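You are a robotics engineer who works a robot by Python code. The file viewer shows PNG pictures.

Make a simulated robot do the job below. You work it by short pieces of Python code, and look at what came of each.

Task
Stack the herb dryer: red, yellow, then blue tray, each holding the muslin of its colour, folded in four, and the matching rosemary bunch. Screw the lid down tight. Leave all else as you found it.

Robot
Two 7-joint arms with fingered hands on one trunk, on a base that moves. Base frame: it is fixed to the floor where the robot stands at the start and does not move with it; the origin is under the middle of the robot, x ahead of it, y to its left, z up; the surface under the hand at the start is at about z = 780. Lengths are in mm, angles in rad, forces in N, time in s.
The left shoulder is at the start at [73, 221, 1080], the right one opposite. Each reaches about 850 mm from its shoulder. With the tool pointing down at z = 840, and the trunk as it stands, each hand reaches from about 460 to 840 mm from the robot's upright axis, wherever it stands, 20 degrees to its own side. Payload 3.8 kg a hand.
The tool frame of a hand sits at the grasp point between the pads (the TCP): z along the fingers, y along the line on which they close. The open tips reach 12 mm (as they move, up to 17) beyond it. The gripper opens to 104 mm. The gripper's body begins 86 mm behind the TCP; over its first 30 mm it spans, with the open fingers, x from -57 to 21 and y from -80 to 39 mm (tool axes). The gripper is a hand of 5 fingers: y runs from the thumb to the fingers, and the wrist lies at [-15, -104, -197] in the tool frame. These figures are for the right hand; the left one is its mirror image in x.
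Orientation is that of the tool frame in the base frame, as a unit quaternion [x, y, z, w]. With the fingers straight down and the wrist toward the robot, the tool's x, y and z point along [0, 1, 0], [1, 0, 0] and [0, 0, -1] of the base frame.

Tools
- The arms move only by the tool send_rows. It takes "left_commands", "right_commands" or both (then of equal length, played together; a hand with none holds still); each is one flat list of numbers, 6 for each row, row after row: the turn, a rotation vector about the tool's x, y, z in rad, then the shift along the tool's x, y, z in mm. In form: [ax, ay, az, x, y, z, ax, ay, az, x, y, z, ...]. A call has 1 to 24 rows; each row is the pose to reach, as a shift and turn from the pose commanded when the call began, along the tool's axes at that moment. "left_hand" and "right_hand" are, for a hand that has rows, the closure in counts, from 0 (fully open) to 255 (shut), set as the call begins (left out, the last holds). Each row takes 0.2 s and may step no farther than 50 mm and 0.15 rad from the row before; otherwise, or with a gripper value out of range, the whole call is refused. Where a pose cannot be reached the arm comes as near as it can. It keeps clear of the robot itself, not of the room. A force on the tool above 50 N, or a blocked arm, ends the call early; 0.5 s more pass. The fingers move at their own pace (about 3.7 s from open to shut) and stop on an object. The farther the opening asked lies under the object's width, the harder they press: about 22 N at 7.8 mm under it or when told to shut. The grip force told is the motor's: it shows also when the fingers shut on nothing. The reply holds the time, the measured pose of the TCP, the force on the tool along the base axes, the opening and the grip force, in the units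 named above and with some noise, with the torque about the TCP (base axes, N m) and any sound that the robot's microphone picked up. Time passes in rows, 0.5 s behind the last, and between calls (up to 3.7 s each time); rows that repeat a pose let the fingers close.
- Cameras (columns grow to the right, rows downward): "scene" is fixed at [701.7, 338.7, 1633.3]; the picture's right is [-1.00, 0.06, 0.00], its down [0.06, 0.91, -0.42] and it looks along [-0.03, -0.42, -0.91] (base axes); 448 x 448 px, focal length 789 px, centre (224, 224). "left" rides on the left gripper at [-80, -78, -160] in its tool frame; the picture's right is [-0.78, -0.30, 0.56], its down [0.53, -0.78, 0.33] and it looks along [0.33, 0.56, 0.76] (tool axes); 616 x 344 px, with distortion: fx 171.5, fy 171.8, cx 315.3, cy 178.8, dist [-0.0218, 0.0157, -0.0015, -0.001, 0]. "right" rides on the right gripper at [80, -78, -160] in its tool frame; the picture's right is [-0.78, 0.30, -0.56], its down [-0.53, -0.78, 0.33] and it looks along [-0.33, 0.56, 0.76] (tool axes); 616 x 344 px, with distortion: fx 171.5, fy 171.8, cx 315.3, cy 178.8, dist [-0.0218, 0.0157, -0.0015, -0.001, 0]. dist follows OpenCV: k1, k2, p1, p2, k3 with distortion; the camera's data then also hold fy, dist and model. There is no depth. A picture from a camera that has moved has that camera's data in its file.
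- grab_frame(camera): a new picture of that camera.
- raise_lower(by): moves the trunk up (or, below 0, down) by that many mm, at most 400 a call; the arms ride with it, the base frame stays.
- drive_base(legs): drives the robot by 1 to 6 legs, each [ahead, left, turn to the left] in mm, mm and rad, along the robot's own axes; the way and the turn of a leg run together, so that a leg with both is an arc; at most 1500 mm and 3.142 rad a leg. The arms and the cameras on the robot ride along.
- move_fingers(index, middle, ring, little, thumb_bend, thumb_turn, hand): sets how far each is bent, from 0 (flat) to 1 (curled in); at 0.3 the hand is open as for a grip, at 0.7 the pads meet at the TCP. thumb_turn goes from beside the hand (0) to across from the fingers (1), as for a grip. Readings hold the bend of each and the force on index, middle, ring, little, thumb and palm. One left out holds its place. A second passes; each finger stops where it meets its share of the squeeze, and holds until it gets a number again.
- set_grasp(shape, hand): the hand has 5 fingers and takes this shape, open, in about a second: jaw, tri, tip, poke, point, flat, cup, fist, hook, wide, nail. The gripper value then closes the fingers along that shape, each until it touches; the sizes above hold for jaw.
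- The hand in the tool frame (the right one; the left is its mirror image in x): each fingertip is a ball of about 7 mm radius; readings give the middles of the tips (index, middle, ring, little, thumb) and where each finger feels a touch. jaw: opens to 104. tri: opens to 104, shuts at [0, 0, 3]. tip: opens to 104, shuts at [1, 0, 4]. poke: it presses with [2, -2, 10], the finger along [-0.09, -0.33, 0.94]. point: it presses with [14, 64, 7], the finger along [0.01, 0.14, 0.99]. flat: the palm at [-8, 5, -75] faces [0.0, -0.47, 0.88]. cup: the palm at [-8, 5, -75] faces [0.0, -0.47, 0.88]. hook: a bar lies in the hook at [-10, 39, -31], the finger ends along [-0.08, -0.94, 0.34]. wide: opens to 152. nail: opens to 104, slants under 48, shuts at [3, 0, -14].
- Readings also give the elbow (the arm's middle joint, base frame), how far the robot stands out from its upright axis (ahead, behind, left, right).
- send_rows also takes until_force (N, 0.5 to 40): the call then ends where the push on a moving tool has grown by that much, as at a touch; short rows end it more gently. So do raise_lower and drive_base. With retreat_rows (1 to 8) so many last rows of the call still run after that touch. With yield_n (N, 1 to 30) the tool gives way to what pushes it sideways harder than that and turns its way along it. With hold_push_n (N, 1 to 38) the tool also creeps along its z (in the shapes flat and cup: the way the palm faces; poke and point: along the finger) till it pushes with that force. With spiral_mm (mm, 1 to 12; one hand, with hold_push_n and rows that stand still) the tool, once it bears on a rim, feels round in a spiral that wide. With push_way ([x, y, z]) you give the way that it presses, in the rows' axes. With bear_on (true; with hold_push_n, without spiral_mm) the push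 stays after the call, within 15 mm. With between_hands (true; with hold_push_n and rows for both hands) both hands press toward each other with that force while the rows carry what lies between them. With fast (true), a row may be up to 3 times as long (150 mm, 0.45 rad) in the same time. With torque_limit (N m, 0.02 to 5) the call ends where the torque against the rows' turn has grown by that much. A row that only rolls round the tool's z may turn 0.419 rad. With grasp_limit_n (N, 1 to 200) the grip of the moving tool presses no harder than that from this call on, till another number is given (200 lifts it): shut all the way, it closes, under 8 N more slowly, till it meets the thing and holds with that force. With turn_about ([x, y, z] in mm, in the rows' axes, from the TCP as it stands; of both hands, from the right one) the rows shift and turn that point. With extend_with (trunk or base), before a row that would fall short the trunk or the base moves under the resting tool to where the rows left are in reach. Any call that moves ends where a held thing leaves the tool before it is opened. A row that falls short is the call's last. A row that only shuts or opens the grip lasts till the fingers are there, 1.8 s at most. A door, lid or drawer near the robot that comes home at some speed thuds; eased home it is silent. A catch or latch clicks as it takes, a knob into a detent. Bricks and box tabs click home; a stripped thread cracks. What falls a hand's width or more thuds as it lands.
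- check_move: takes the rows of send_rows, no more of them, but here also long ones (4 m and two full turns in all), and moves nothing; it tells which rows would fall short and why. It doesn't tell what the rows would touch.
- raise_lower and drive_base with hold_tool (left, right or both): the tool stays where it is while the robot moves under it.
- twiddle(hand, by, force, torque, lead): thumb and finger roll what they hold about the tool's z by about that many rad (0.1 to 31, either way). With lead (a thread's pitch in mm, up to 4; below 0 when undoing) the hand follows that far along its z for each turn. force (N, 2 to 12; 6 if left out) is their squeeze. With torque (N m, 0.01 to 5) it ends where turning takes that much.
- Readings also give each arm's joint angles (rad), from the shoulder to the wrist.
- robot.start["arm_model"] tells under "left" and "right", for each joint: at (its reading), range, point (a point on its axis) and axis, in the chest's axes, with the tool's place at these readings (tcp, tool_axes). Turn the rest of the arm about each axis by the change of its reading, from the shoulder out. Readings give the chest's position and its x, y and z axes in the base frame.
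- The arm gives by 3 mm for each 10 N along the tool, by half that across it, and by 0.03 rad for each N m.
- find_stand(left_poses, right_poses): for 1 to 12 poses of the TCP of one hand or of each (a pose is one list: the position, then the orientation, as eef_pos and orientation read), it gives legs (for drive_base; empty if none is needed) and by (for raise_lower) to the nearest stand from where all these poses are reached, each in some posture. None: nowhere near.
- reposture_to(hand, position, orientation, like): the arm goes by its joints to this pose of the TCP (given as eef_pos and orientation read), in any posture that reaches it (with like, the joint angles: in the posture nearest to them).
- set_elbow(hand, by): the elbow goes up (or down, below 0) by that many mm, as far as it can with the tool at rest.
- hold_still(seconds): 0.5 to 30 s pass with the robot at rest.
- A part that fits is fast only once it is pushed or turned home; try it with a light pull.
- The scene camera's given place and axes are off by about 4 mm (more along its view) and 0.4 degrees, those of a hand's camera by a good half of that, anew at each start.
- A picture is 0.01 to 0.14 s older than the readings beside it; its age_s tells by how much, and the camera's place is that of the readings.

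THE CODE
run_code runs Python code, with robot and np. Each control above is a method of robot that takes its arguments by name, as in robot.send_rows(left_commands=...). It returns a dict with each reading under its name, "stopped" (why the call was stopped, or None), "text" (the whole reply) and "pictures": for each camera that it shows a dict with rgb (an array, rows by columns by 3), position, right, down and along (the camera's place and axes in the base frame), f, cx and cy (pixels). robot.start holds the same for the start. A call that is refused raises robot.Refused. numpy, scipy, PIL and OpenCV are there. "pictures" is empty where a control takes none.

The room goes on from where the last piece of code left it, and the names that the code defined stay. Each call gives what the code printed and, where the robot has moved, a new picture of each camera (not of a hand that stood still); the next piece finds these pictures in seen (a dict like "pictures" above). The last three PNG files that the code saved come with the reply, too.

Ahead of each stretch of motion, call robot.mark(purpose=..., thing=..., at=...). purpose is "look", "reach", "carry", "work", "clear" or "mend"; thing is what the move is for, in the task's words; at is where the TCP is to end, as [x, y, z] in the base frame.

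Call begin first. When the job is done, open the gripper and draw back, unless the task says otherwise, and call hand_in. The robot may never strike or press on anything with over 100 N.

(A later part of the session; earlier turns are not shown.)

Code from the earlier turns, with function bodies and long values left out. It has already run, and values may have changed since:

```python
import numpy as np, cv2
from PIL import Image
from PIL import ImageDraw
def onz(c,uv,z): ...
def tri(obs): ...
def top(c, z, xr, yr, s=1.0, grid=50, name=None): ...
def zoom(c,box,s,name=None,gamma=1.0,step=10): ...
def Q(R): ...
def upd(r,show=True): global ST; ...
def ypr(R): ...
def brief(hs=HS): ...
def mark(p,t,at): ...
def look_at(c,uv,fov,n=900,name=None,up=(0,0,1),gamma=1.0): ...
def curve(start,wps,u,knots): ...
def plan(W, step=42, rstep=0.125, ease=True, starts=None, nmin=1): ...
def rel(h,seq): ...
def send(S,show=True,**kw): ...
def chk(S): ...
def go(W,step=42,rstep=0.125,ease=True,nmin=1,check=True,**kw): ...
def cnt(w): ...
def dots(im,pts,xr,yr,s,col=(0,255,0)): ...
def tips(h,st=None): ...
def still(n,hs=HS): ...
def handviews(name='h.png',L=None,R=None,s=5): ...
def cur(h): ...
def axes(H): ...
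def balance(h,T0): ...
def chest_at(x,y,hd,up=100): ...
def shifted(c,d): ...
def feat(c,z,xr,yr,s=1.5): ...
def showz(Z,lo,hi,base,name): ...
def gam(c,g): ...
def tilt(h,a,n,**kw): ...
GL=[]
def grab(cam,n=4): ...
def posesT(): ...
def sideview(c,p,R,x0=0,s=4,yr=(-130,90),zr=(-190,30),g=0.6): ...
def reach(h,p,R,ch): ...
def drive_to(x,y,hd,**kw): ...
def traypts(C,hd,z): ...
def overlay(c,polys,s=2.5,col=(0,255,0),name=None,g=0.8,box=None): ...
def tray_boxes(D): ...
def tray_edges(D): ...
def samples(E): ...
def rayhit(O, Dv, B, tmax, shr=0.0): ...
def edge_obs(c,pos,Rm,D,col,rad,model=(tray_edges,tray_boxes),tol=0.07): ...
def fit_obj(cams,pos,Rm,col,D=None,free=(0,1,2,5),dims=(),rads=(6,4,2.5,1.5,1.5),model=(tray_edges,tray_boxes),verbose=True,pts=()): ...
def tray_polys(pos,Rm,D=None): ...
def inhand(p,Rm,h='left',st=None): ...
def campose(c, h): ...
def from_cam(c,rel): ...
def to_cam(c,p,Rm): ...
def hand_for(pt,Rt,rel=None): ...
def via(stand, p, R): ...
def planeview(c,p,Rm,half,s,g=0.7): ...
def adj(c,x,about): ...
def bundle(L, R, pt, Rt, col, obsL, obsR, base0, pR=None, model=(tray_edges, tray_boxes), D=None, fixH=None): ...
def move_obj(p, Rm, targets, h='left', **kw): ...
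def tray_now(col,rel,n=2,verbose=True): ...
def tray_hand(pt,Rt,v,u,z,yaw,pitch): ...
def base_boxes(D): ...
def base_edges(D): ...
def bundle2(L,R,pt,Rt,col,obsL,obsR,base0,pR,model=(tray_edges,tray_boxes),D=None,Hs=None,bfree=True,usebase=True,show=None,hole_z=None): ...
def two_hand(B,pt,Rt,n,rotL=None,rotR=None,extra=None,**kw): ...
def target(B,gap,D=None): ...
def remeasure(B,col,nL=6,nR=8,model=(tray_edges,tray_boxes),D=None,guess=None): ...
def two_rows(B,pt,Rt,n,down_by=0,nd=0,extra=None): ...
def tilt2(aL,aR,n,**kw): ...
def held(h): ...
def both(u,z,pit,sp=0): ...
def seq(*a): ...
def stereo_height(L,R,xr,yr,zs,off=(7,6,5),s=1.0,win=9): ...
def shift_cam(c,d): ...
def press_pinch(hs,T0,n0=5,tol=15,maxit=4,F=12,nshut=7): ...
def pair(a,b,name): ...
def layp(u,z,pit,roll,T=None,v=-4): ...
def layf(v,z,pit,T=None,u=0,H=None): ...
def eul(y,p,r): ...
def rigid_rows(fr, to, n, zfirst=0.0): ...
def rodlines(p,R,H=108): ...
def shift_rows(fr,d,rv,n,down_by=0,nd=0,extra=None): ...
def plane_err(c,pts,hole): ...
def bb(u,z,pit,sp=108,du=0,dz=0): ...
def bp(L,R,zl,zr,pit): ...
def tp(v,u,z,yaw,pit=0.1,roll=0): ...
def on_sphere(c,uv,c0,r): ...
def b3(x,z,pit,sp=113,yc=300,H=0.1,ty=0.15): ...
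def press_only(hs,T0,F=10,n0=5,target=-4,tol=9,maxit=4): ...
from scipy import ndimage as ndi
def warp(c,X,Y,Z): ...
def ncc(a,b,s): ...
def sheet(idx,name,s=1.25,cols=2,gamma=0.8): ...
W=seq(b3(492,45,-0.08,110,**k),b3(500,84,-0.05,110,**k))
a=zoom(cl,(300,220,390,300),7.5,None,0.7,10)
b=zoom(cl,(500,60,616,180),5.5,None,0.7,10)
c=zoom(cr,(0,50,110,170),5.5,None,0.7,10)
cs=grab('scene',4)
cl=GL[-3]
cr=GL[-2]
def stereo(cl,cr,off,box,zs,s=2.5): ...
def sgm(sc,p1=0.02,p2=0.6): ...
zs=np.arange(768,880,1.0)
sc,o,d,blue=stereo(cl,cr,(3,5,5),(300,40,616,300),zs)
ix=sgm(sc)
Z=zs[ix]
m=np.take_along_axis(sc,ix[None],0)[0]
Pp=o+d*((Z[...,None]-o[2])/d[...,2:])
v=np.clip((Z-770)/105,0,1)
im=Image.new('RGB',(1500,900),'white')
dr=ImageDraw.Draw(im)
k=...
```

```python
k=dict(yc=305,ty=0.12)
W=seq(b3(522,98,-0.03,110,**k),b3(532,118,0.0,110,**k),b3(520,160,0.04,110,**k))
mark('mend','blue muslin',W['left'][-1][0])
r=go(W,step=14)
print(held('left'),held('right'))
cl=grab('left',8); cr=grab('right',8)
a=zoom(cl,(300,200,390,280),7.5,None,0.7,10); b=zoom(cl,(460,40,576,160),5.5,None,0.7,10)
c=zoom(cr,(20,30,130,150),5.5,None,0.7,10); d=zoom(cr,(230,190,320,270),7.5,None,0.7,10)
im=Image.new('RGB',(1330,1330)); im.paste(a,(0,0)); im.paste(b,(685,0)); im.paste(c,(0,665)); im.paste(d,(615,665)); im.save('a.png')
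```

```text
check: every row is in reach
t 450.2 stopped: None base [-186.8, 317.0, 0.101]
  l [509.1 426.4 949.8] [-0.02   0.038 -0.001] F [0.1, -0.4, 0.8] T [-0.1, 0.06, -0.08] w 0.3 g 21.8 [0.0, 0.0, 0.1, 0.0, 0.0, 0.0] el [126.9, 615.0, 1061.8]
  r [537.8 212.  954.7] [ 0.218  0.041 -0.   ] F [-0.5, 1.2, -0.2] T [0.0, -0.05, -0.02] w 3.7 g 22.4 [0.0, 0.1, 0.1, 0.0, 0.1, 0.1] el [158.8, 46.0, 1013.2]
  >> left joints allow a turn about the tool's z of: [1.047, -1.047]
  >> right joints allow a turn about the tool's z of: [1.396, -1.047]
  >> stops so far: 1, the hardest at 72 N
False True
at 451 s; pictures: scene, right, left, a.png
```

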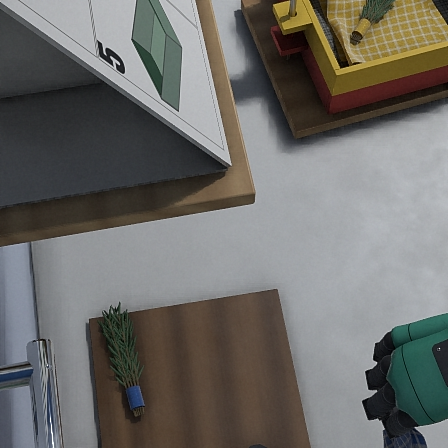

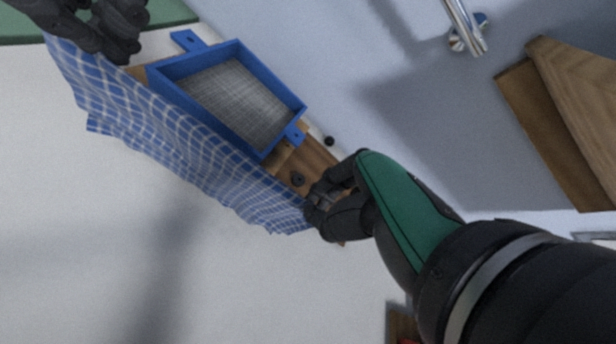

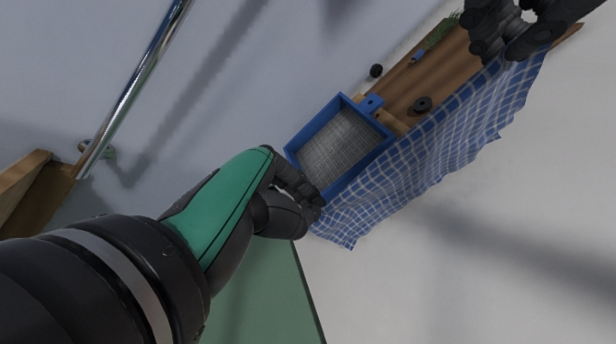

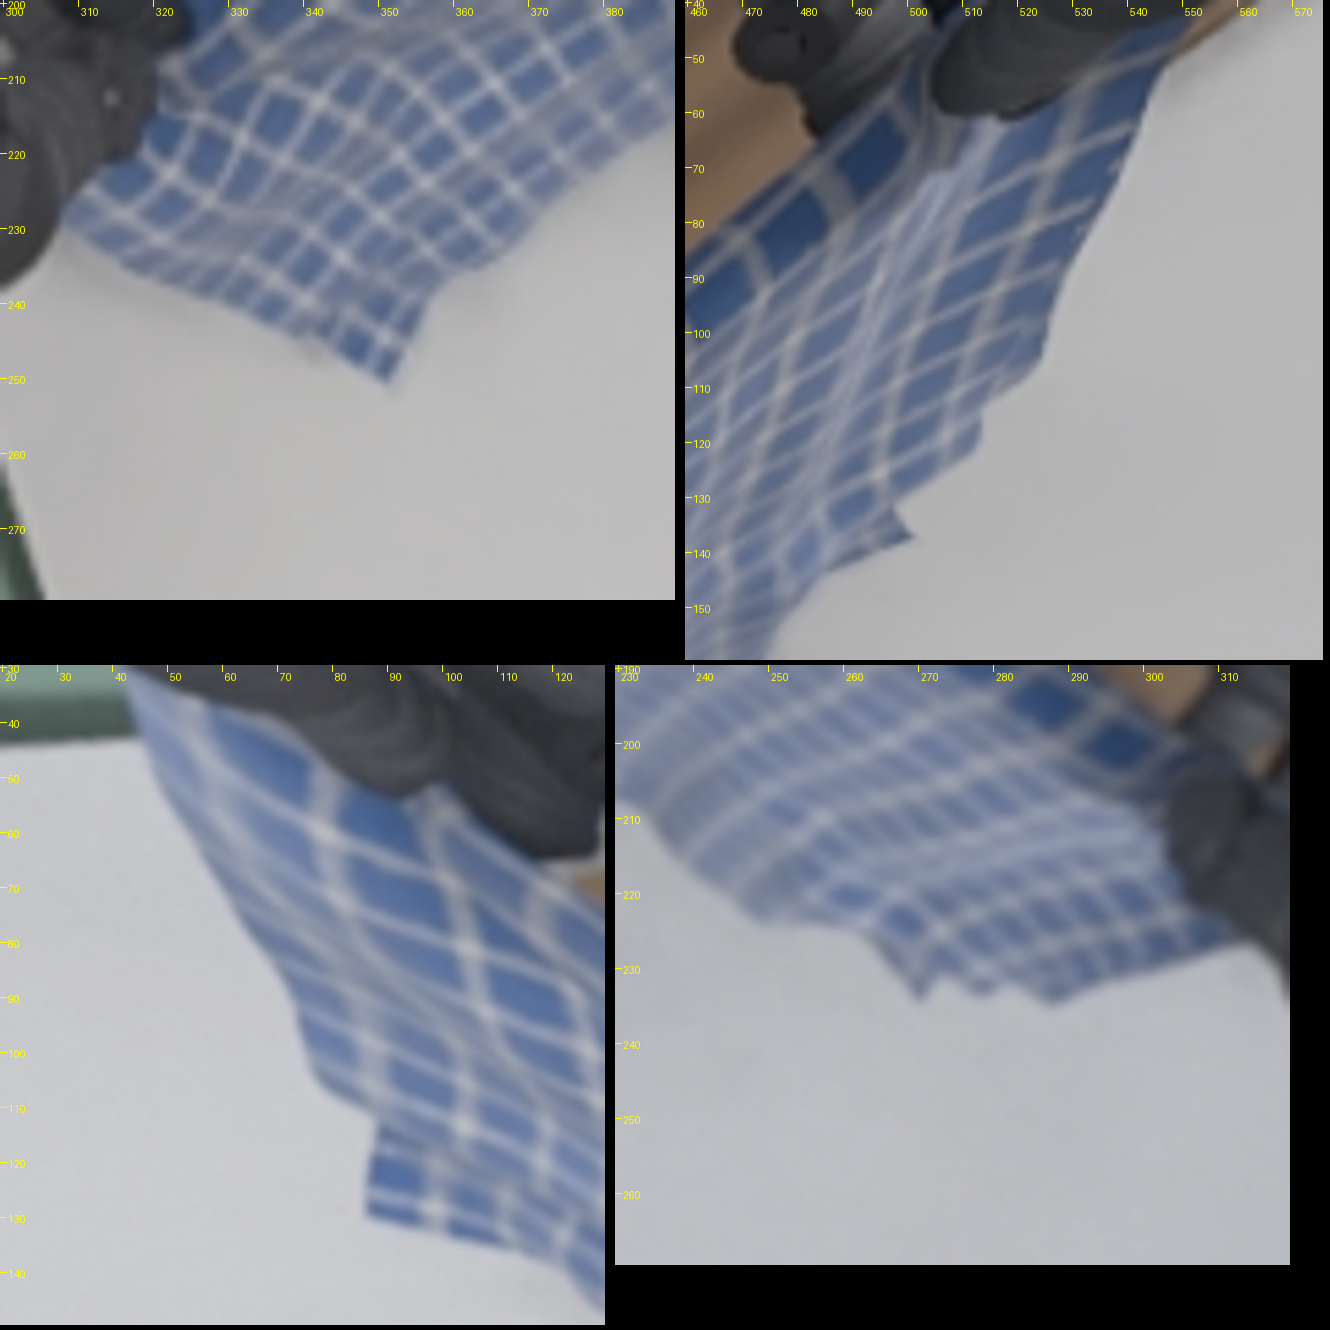

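```python
a=zoom(GL[186],(300,40,560,290),4,'a.png',0.7,20); b=zoom(GL[187],(40,40,330,290),4,'b.png',0.7,20)
print(tri([(GL[186],(372,259)),(GL[187],(105,164))]), tri([(GL[186],(503,167)),(GL[187],(252,247))]))
a=top(GL[190],783,(200,540),(120,500),2,50); b=top(GL[191],788,(200,540),(120,500),2,50)
im=Image.new('RGB',(a.width*2+10,a.height)); im.paste(a,(0,0)); im.paste(b,(a.width+10,0)); im.save('c.png')
```

```text
(array([515.6, 449.2, 866.1]), array([2.4, 2.4])) (array([547.2, 203.8, 882.4]), array([5.3, 5.3]))
at 451 s; pictures: a.png, b.png, c.png
```

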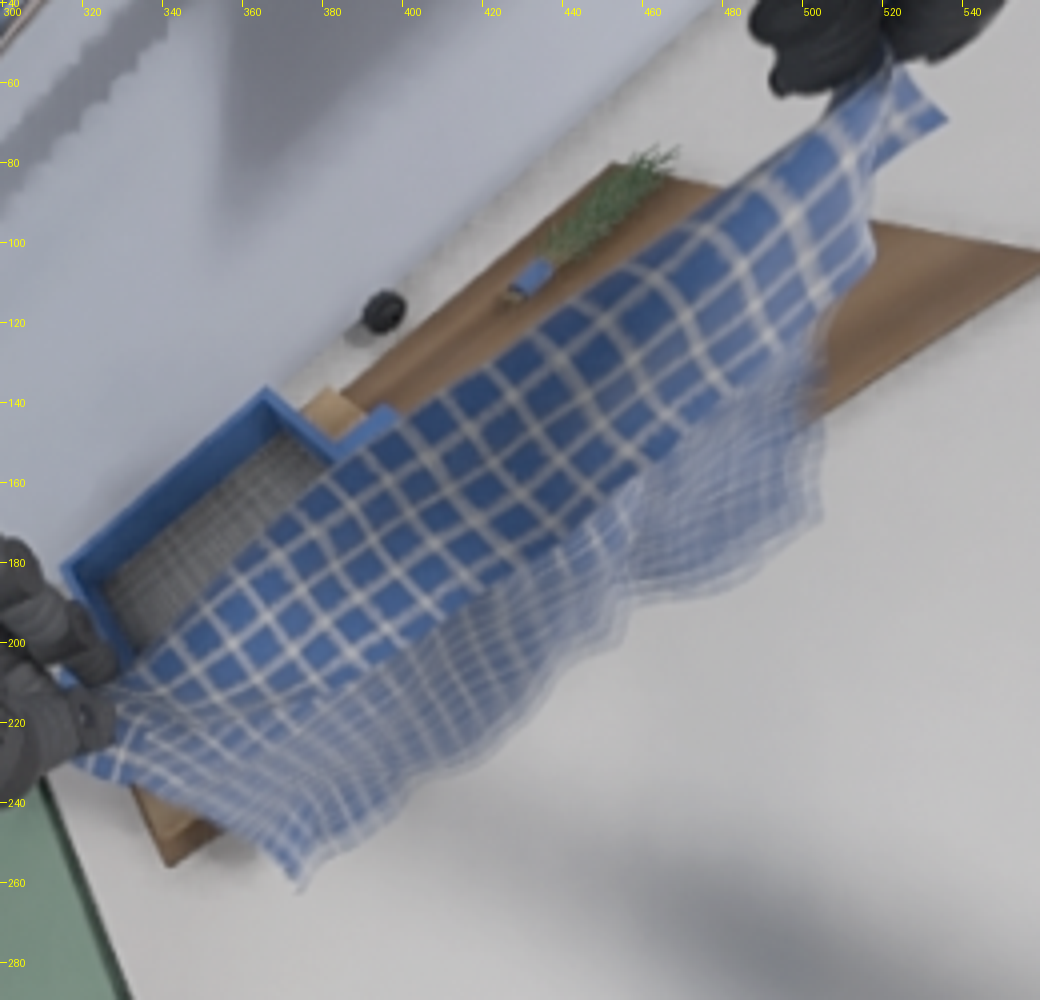

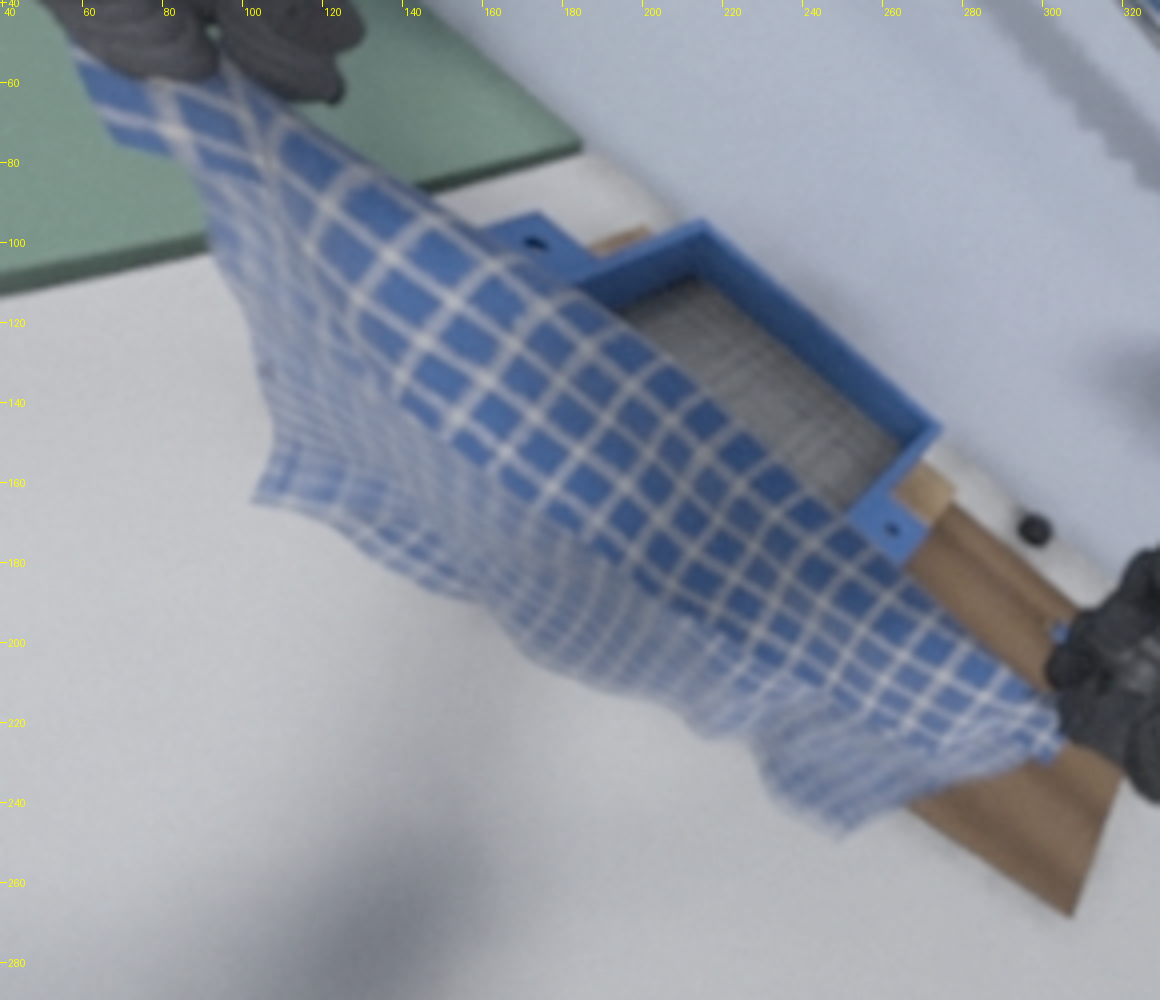

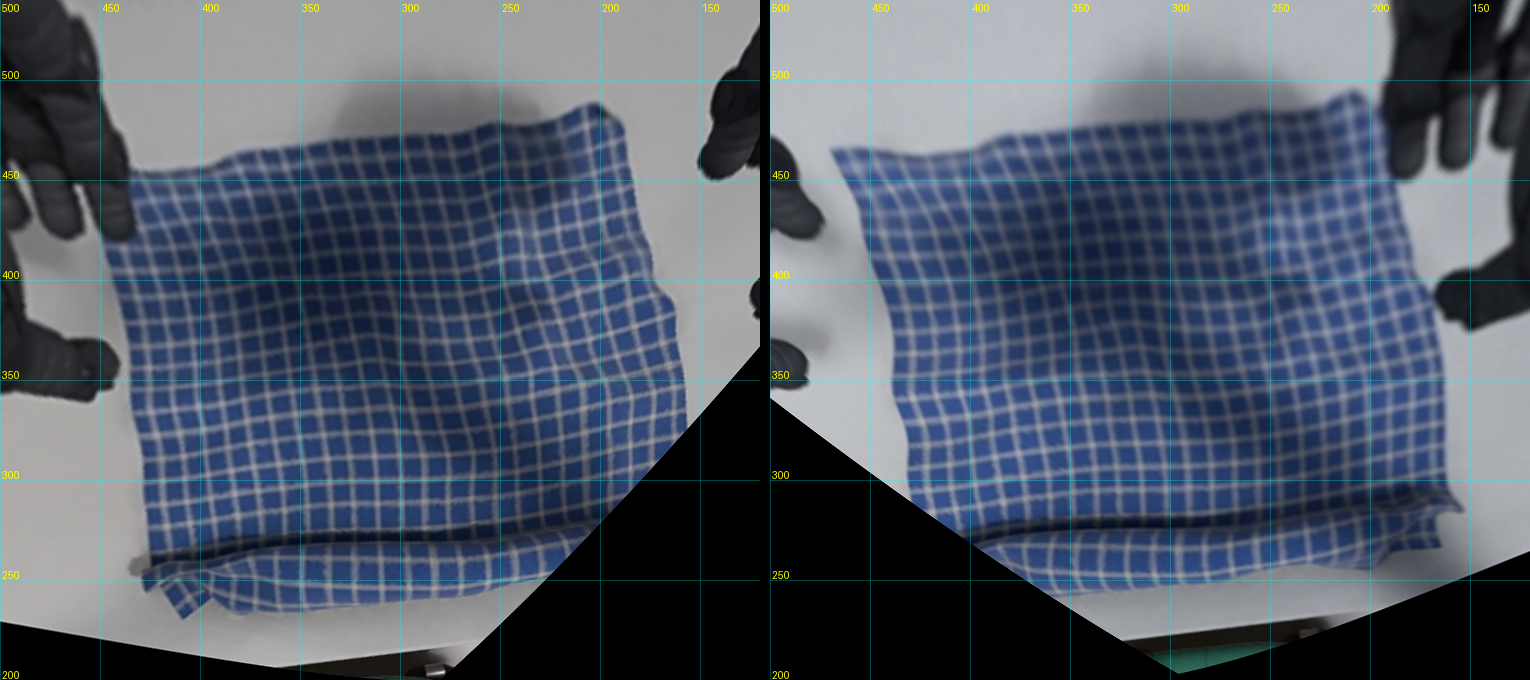

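```python
top(GL[192],783,(200,510),(140,480),4,0,'a.png'); top(GL[193],788,(200,510),(140,480),4,0,'b.png'); top(GL[211],783,(330,530),(160,480),4,0,'c.png')
```

```text
at 451 s; pictures: a.png, b.png, c.png
```

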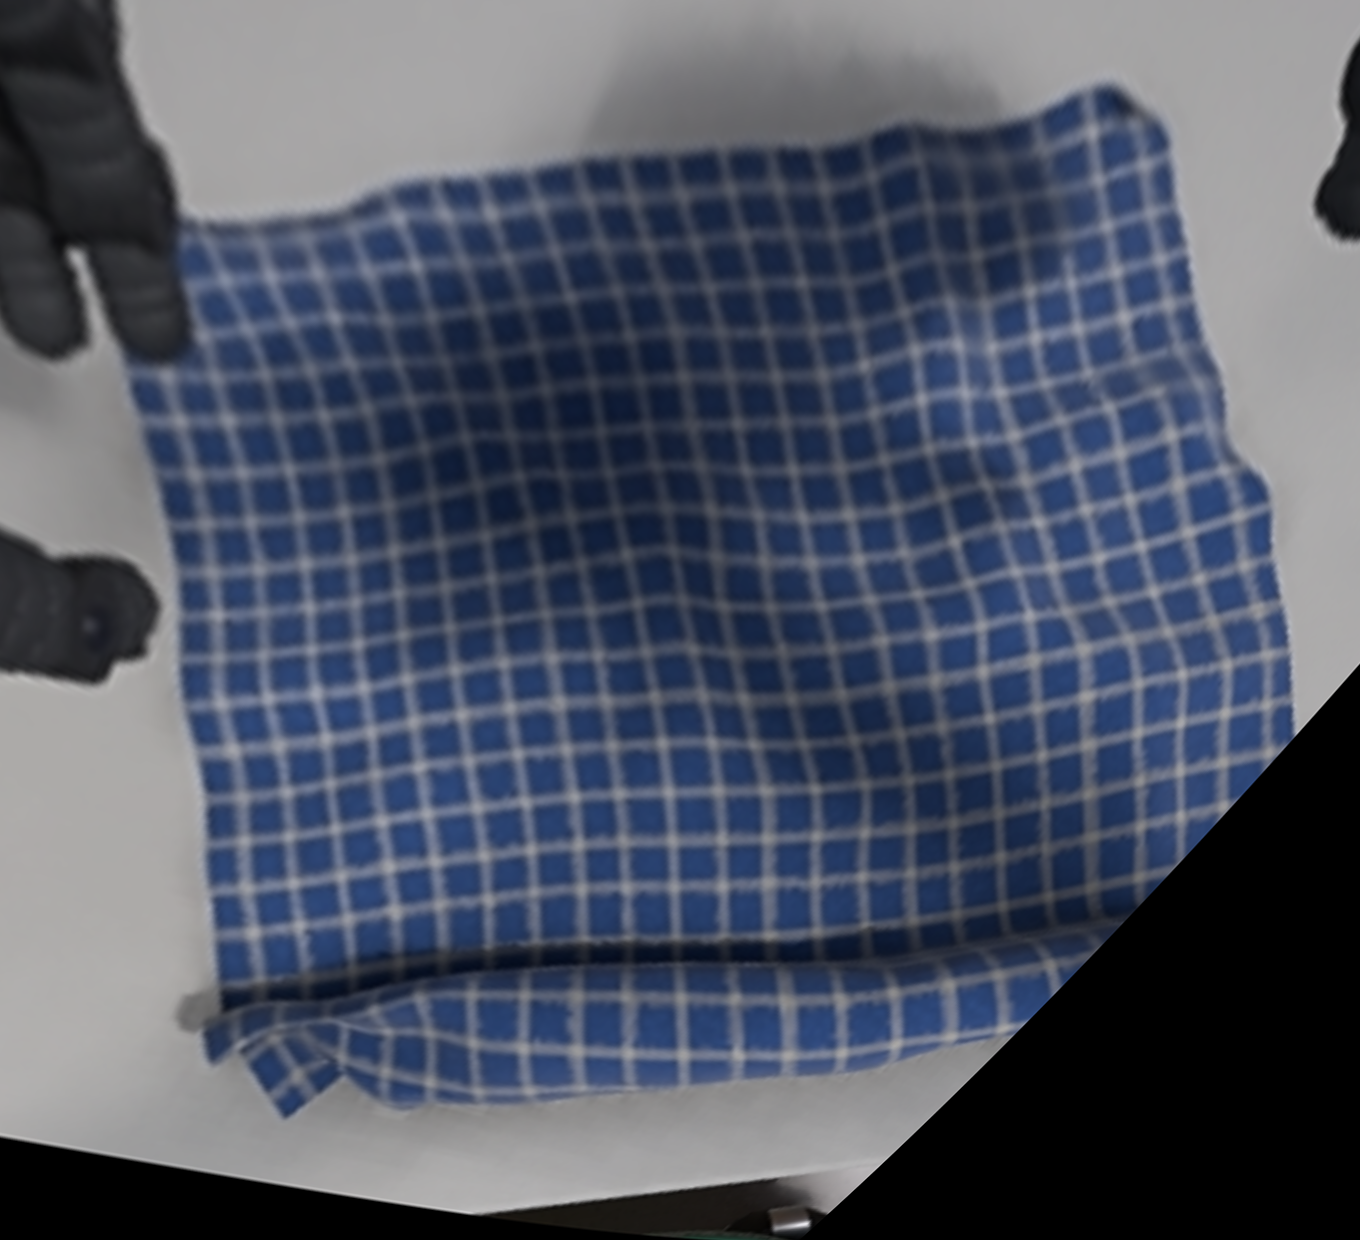

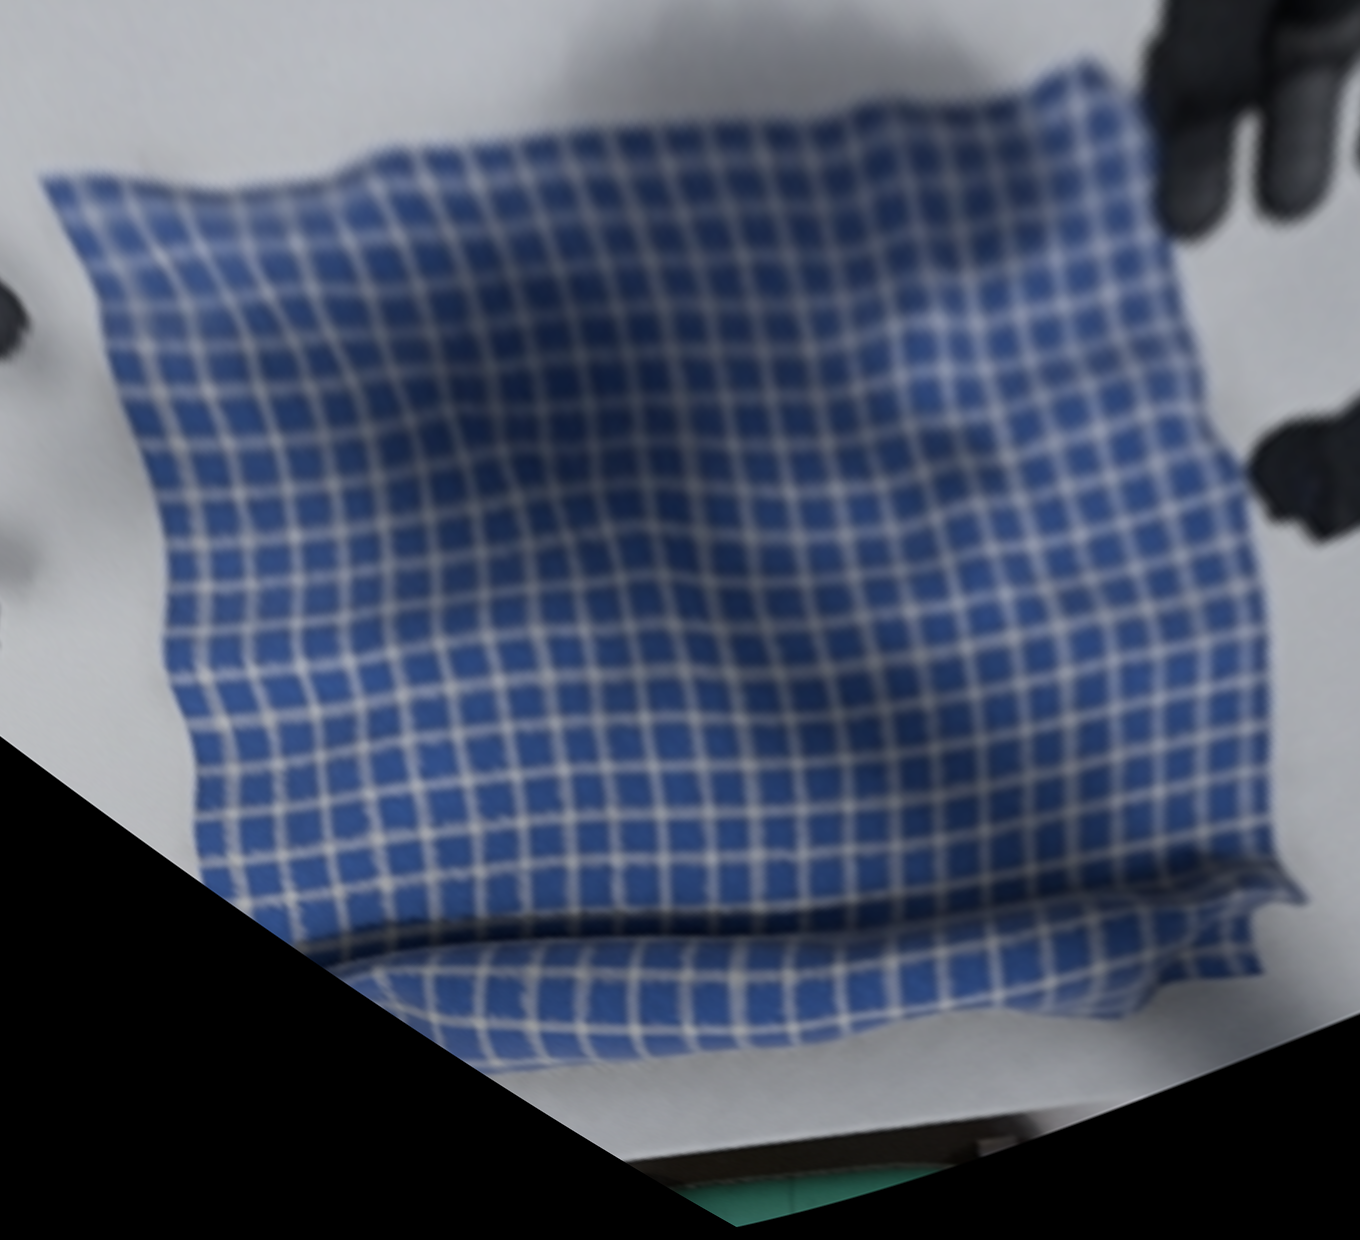

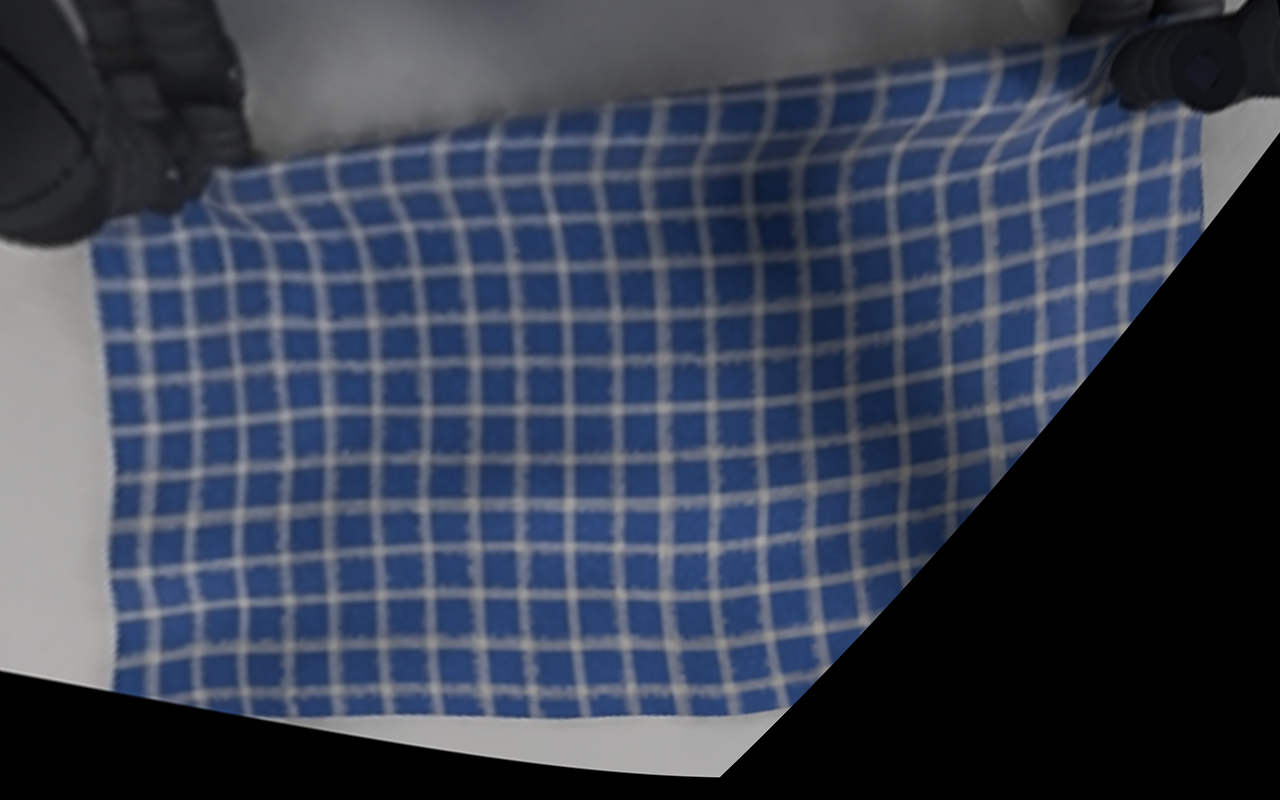

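```python
for i,c in enumerate(GL[:167]):
    st=c['st']
    print(i,c['cam'][0],c['t'],np.round(st.get('left_eef_pos',[0,0,0])).astype(int).tolist(),st.get('left_grip_width'),np.round(st.get('right_eef_pos',[0,0,0])).astype(int).tolist(),st.get('right_grip_width'))
```

```text
8, 119, 875] 0.0
17 l 96.3 [578, 466, 1005] 26.9 [628, 119, 875] 0.0
18 s 96.3 [578, 466, 1005] 26.9 [628, 119, 875] 0.0
19 r 99.3 [578, 466, 1005] 26.9 [629, 112, 803] 32.3
20 r 101.9 [578, 466, 1005] 26.9 [628, 112, 804] 10.1
21 r 104.5 [578, 466, 1004] 26.9 [620, 137, 990] 9.8
22 l 104.5 [578, 466, 1004] 26.9 [620, 137, 990] 9.8
23 l 106.1 [454, 668, 1004] 26.9 [622, 382, 990] 9.3
24 r 106.1 [454, 668, 1004] 26.9 [622, 382, 990] 9.3
25 r 107.8 [455, 668, 1004] 26.9 [666, 450, 928] 9.2
26 r 110.2 [455, 668, 1004] 26.9 [666, 450, 928] 26.1
27 l 110.2 [455, 668, 1004] 26.9 [666, 450, 928] 26.1
28 l 113.7 [591, 393, 985] 26.9 [470, 75, 1034] 26.1
29 r 113.7 [591, 393, 985] 26.9 [470, 75, 1034] 26.1
30 l 118.0 [591, 395, 921] 6.0 [471, 74, 1034] 26.1
31 l 119.4 [582, 395, 956] 5.6 [471, 74, 1034] 26.1
32 r 119.4 [582, 395, 956] 5.6 [471, 74, 1034] 26.1
33 l 123.9 [579, 456, 1028] 5.4 [532, 105, 1034] 26.1
34 l 127.7 [426, -128, 1028] 5.9 [305, -462, 1035] 26.1
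35 r 127.7 [426, -128, 1028] 5.9 [305, -462, 1035] 26.1
36 s 127.7 [426, -128, 1028] 5.9 [305, -462, 1035] 26.1
37 l 129.9 [437, -215, 971] 5.4 [305, -463, 1034] 26.1
38 r 129.9 [437, -215, 971] 5.4 [305, -463, 1034] 26.1
39 l 129.9 [437, -215, 971] 5.4 [305, -463, 1034] 26.1
40 l 132.0 [436, -215, 971] 5.8 [305, -463, 1034] 26.1
41 l 132.0 [436, -215, 971] 5.8 [305, -463, 1034] 26.1
42 r 132.0 [436, -215, 971] 5.8 [305, -463, 1034] 26.1
43 r 134.8 [436, -215, 971] 5.4 [382, -369, 1009] 29.5
44 l 134.8 [436, -215, 971] 5.4 [382, -369, 1009] 29.5
45 s 134.8 [436, -215, 971] 5.4 [382, -369, 1009] 29.5
46 r 134.8 [436, -215, 971] 5.4 [382, -369, 1009] 29.5
47 r 136.3 [436, -215, 971] 5.3 [409, -377, 990] 29.7
48 r 138.6 [437, -214, 971] 4.8 [409, -378, 990] 3.3
49 l 138.6 [437, -214, 971] 4.8 [409, -378, 990] 3.3
50 r 138.6 [437, -214, 971] 4.8 [409, -378, 990] 3.3
51 l 138.6 [437, -214, 971] 4.8 [409, -378, 990] 3.3
52 l 140.1 [436, -218, 959] 5.0 [396, -377, 974] 3.2
53 l 140.1 [436, -218, 959] 5.0 [396, -377, 974] 3.2
54 r 140.1 [436, -218, 959] 5.0 [396, -377, 974] 3.2
55 l 143.2 [436, -219, 925] 4.7 [397, -379, 938] 3.1
56 r 143.2 [436, -219, 925] 4.7 [397, -379, 938] 3.1
57 l 147.5 [436, -219, 844] 5.1 [397, -379, 858] 1.6
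58 r 147.5 [436, -219, 844] 5.1 [397, -379, 858] 1.6
59 s 147.5 [436, -219, 844] 5.1 [397, -379, 858] 1.6
60 l 149.4 [436, -219, 831] 5.1 [398, -380, 844] 3.5
61 r 149.4 [436, -219, 831] 5.1 [398, -380, 844] 3.5
62 l 154.6 [376, -120, 985] 29.1 [359, -389, 1014] 30.2
63 r 154.6 [376, -120, 985] 29.1 [359, -389, 1014] 30.2
64 l 158.4 [361, 506, 984] 29.1 [389, 238, 1014] 30.2
65 r 158.4 [361, 506, 984] 29.1 [389, 238, 1014] 30.2
66 l 162.0 [370, 507, 790] 31.4 [404, 284, 796] 32.6
67 r 162.0 [370, 507, 790] 31.4 [404, 284, 796] 32.6
68 l 165.8 [370, 506, 789] 0.0 [404, 284, 795] 10.0
69 r 165.8 [370, 506, 789] 0.0 [404, 284, 795] 10.0
70 l 169.6 [490, 517, 956] 0.0 [524, 295, 963] 5.3
71 r 169.6 [490, 517, 956] 0.0 [524, 295, 963] 5.3
72 l 174.3 [272, 496, 797] 0.0 [305, 276, 803] 5.2
73 r 174.3 [272, 496, 797] 0.0 [305, 276, 803] 5.2
74 l 174.3 [272, 496, 797] 0.0 [305, 276, 803] 5.2
75 r 174.3 [272, 496, 797] 0.0 [305, 276, 803] 5.2
76 l 175.8 [221, 491, 799] 0.0 [255, 271, 804] 5.2
77 r 175.8 [221, 491, 799] 0.0 [255, 271, 804] 5.2
78 l 177.6 [245, 494, 963] 0.0 [279, 273, 970] 5.2
79 r 177.6 [245, 494, 963] 0.0 [279, 273, 970] 5.2
80 l 182.1 [451, 512, 800] 0.0 [484, 293, 805] 4.8
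81 r 182.1 [451, 512, 800] 0.0 [484, 293, 805] 4.8
82 l 186.6 [402, 388, 848] 32.2 [440, 109, 924] 31.9
83 r 186.6 [402, 388, 848] 32.2 [440, 109, 924] 31.9
84 l 192.6 [402, 386, 832] 0.0 [440, 109, 924] 31.9
85 r 192.6 [402, 386, 832] 0.0 [440, 109, 924] 31.9
86 l 199.3 [500, 389, 999] 0.0 [664, 136, 904] 31.9
87 r 199.3 [500, 389, 999] 0.0 [664, 136, 904] 31.9
88 l 199.3 [500, 389, 999] 0.0 [664, 136, 904] 31.9
89 l 204.4 [702, 406, 924] 0.0 [665, 136, 904] 31.9
90 r 204.4 [702, 406, 924] 0.0 [665, 136, 904] 31.9
91 l 209.1 [741, 411, 888] 0.0 [665, 136, 904] 31.9
92 r 209.1 [741, 411, 888] 0.0 [665, 136, 904] 31.9
93 l 211.9 [716, 408, 945] 26.3 [665, 136, 904] 31.9
94 r 211.9 [716, 408, 945] 26.3 [665, 136, 904] 31.9
95 r 214.2 [486, 489, 960] 26.3 [724, 168, 842] 31.9
96 l 214.2 [486, 489, 960] 26.3 [724, 168, 842] 31.9
97 r 220.5 [485, 489, 960] 26.3 [722, 167, 844] 7.5
98 l 220.5 [485, 489, 960] 26.3 [722, 167, 844] 7.5
99 r 224.8 [485, 489, 960] 26.3 [673, 445, 884] 8.1
100 l 224.8 [485, 489, 960] 26.3 [673, 445, 884] 8.1
101 r 228.9 [586, 392, 927] 27.9 [655, 244, 985] 29.4
102 l 228.9 [586, 392, 927] 27.9 [655, 244, 985] 29.4
103 l 235.3 [582, 400, 909] 7.6 [656, 244, 985] 29.4
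104 r 235.3 [582, 400, 909] 7.6 [656, 244, 985] 29.4
105 r 235.3 [582, 400, 909] 7.6 [656, 244, 985] 29.4
106 r 237.9 [582, 400, 909] 7.0 [687, 263, 910] 29.4
107 l 240.5 [582, 400, 909] 6.8 [687, 263, 910] 0.4
108 r 240.5 [582, 400, 909] 6.8 [687, 263, 910] 0.4
109 l 243.4 [613, 365, 991] 6.8 [602, 197, 997] 1.0
110 r 243.4 [613, 365, 991] 6.8 [602, 197, 997] 1.0
111 l 246.9 [436, -218, 991] 6.3 [390, -380, 997] 0.6
112 r 246.9 [436, -218, 991] 6.3 [390, -380, 997] 0.6
113 l 248.1 [439, -214, 954] 6.4 [391, -375, 961] 0.7
114 r 248.1 [439, -214, 954] 6.4 [391, -375, 961] 0.7
115 l 250.3 [436, -214, 920] 6.4 [391, -375, 927] 0.8
116 r 250.3 [436, -214, 920] 6.4 [391, -375, 927] 0.8
117 l 253.5 [437, -214, 868] 6.0 [390, -375, 874] 0.1
118 r 253.5 [437, -214, 868] 6.0 [390, -375, 874] 0.1
119 l 257.6 [392, -271, 1000] 30.7 [340, -491, 999] 29.9
120 r 257.6 [392, -271, 1000] 30.7 [340, -491, 999] 29.9
121 l 260.6 [626, -111, 1000] 30.7 [634, -336, 998] 29.9
122 r 260.6 [626, -111, 1000] 30.7 [634, -336, 998] 29.9
123 l 265.4 [659, -149, 790] 0.0 [700, -300, 887] 29.9
124 r 265.4 [659, -149, 790] 0.0 [700, -300, 887] 29.9
125 l 268.5 [646, -105, 818] 0.0 [701, -301, 886] 29.9
126 r 268.5 [646, -105, 818] 0.0 [701, -301, 886] 29.9
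127 l 275.4 [647, -103, 818] 0.0 [701, -300, 886] 29.9
128 r 275.4 [647, -103, 818] 0.0 [701, -300, 886] 29.9
129 l 277.4 [586, -60, 800] 0.0 [701, -300, 886] 29.9
130 r 277.4 [586, -60, 800] 0.0 [701, -300, 886] 29.9
131 s 277.4 [586, -60, 800] 0.0 [701, -300, 886] 29.9
132 l 277.4 [586, -60, 800] 0.0 [701, -300, 886] 29.9
133 r 277.4 [586, -60, 800] 0.0 [701, -300, 886] 29.9
134 l 286.3 [470, 36, 850] 0.0 [600, -290, 1010] 29.9
135 r 286.3 [470, 36, 850] 0.0 [600, -290, 1010] 29.9
136 s 286.3 [470, 36, 850] 0.0 [600, -290, 1010] 29.9
137 l 290.9 [296, 228, 803] 0.0 [401, -41, 930] 29.9
138 r 290.9 [296, 228, 803] 0.0 [401, -41, 930] 29.9
139 l 294.4 [400, 285, 906] 33.4 [400, -41, 930] 29.9
140 r 294.4 [400, 285, 906] 33.4 [400, -41, 930] 29.9
141 s 294.4 [400, 285, 906] 33.4 [400, -41, 930] 29.9
142 l 300.5 [235, 254, 791] 34.1 [255, 62, 797] 32.0
143 r 300.5 [235, 254, 791] 34.1 [255, 62, 797] 32.0
144 l 302.6 [280, 254, 794] 34.1 [322, 52, 799] 31.6
145 r 302.6 [280, 254, 794] 34.1 [322, 52, 799] 31.6
146 l 308.9 [280, 254, 833] 0.0 [321, 52, 838] 0.0
147 r 308.9 [280, 254, 833] 0.0 [321, 52, 838] 0.0
148 l 312.8 [308, 259, 1058] 0.0 [336, 49, 1046] 0.0
149 r 312.8 [308, 259, 1058] 0.0 [336, 49, 1046] 0.0
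150 l 317.7 [521, 281, 861] 0.0 [536, 72, 862] 0.0
151 r 317.7 [521, 281, 861] 0.0 [536, 72, 862] 0.0
152 l 321.2 [382, 269, 826] 0.0 [405, 59, 837] 0.0
153 r 321.2 [382, 269, 826] 0.0 [405, 59, 837] 0.0
154 l 324.5 [396, 270, 802] 0.0 [428, 61, 806] 0.0
155 r 324.5 [396, 270, 802] 0.0 [428, 61, 806] 0.0
156 l 328.2 [422, 163, 849] 33.0 [470, -96, 935] 29.9
157 r 328.2 [422, 163, 849] 33.0 [470, -96, 935] 29.9
158 l 328.2 [422, 163, 849] 33.0 [470, -96, 935] 29.9
159 r 328.2 [422, 163, 849] 33.0 [470, -96, 935] 29.9
160 s 328.2 [422, 163, 849] 33.0 [470, -96, 935] 29.9
161 l 336.9 [476, 166, 791] 35.5 [394, 166, 795] 0.0
162 r 336.9 [476, 166, 791] 35.5 [394, 166, 795] 0.0
163 l 349.1 [418, 165, 832] 0.0 [470, -71, 920] 29.7
164 r 349.1 [418, 165, 832] 0.0 [470, -71, 920] 29.7
165 l 357.0 [506, 388, 956] 0.0 [659, 136, 906] 29.7
166 r 357.0 [506, 388, 956] 0.0 [659, 136, 906] 29.7
at 451 s; pictures: none, as the robot has not moved
```

```python
ims=[top(GL[74],783,(230,520),(220,560),2,50),top(GL[82],783,(260,550),(220,560),2,50),top(GL[83],788,(260,550),(220,560),2,50),top(GL[93],858,(580,800),(290,520),3,50)]
im=Image.new('RGB',(1400,1250))
for k,x in enumerate(ims): im.paste(x,((k%2)*700,(k//2)*585))
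im.save('a.png')
for i,c in enumerate(GL[:17]):
    st=c['st']
    print(i,c['cam'][0],c['t'],np.round(st.get('left_eef_pos',[0,0,0])).astype(int).tolist(),st.get('left_grip_width'),np.round(st.get('right_eef_pos',[0,0,0])).astype(int).tolist(),st.get('right_grip_width'))
sheet([72,73,76,77,80,81],'b.png'); sheet([150,151,152,153,154,155,156,157],'c.png',1.1)
```

```text
0 l 82.7 [475, 125, 965] 3.2 [442, -17, 879] 31.7
1 r 82.7 [475, 125, 965] 3.2 [442, -17, 879] 31.7
2 s 82.7 [475, 125, 965] 3.2 [442, -17, 879] 31.7
3 l 87.2 [701, 228, 1020] 3.2 [442, -17, 879] 31.7
4 r 87.2 [701, 228, 1020] 3.2 [442, -17, 879] 31.7
5 s 87.2 [701, 228, 1020] 3.2 [442, -17, 879] 31.7
6 s 87.2 [701, 228, 1020] 3.2 [442, -17, 879] 31.7
7 l 91.0 [674, 462, 932] 3.1 [626, 115, 850] 36.4
8 r 91.0 [674, 462, 932] 3.1 [626, 115, 850] 36.4
9 l 93.2 [674, 463, 924] 26.1 [632, 115, 809] 36.4
10 r 93.2 [674, 463, 924] 26.1 [632, 115, 809] 36.4
11 l 95.3 [578, 466, 1005] 26.9 [632, 115, 807] 7.7
12 r 95.3 [578, 466, 1005] 26.9 [632, 115, 807] 7.7
13 r 96.3 [578, 466, 1005] 26.9 [628, 119, 875] 0.0
14 l 96.3 [578, 466, 1005] 26.9 [628, 119, 875] 0.0
15 r 96.3 [578, 466, 1005] 26.9 [628, 119, 875] 0.0
16 r 96.3 [578, 466, 1005] 26.9 [628, 119, 875] 0.0
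at 451 s; pictures: a.png, b.png, c.png
```

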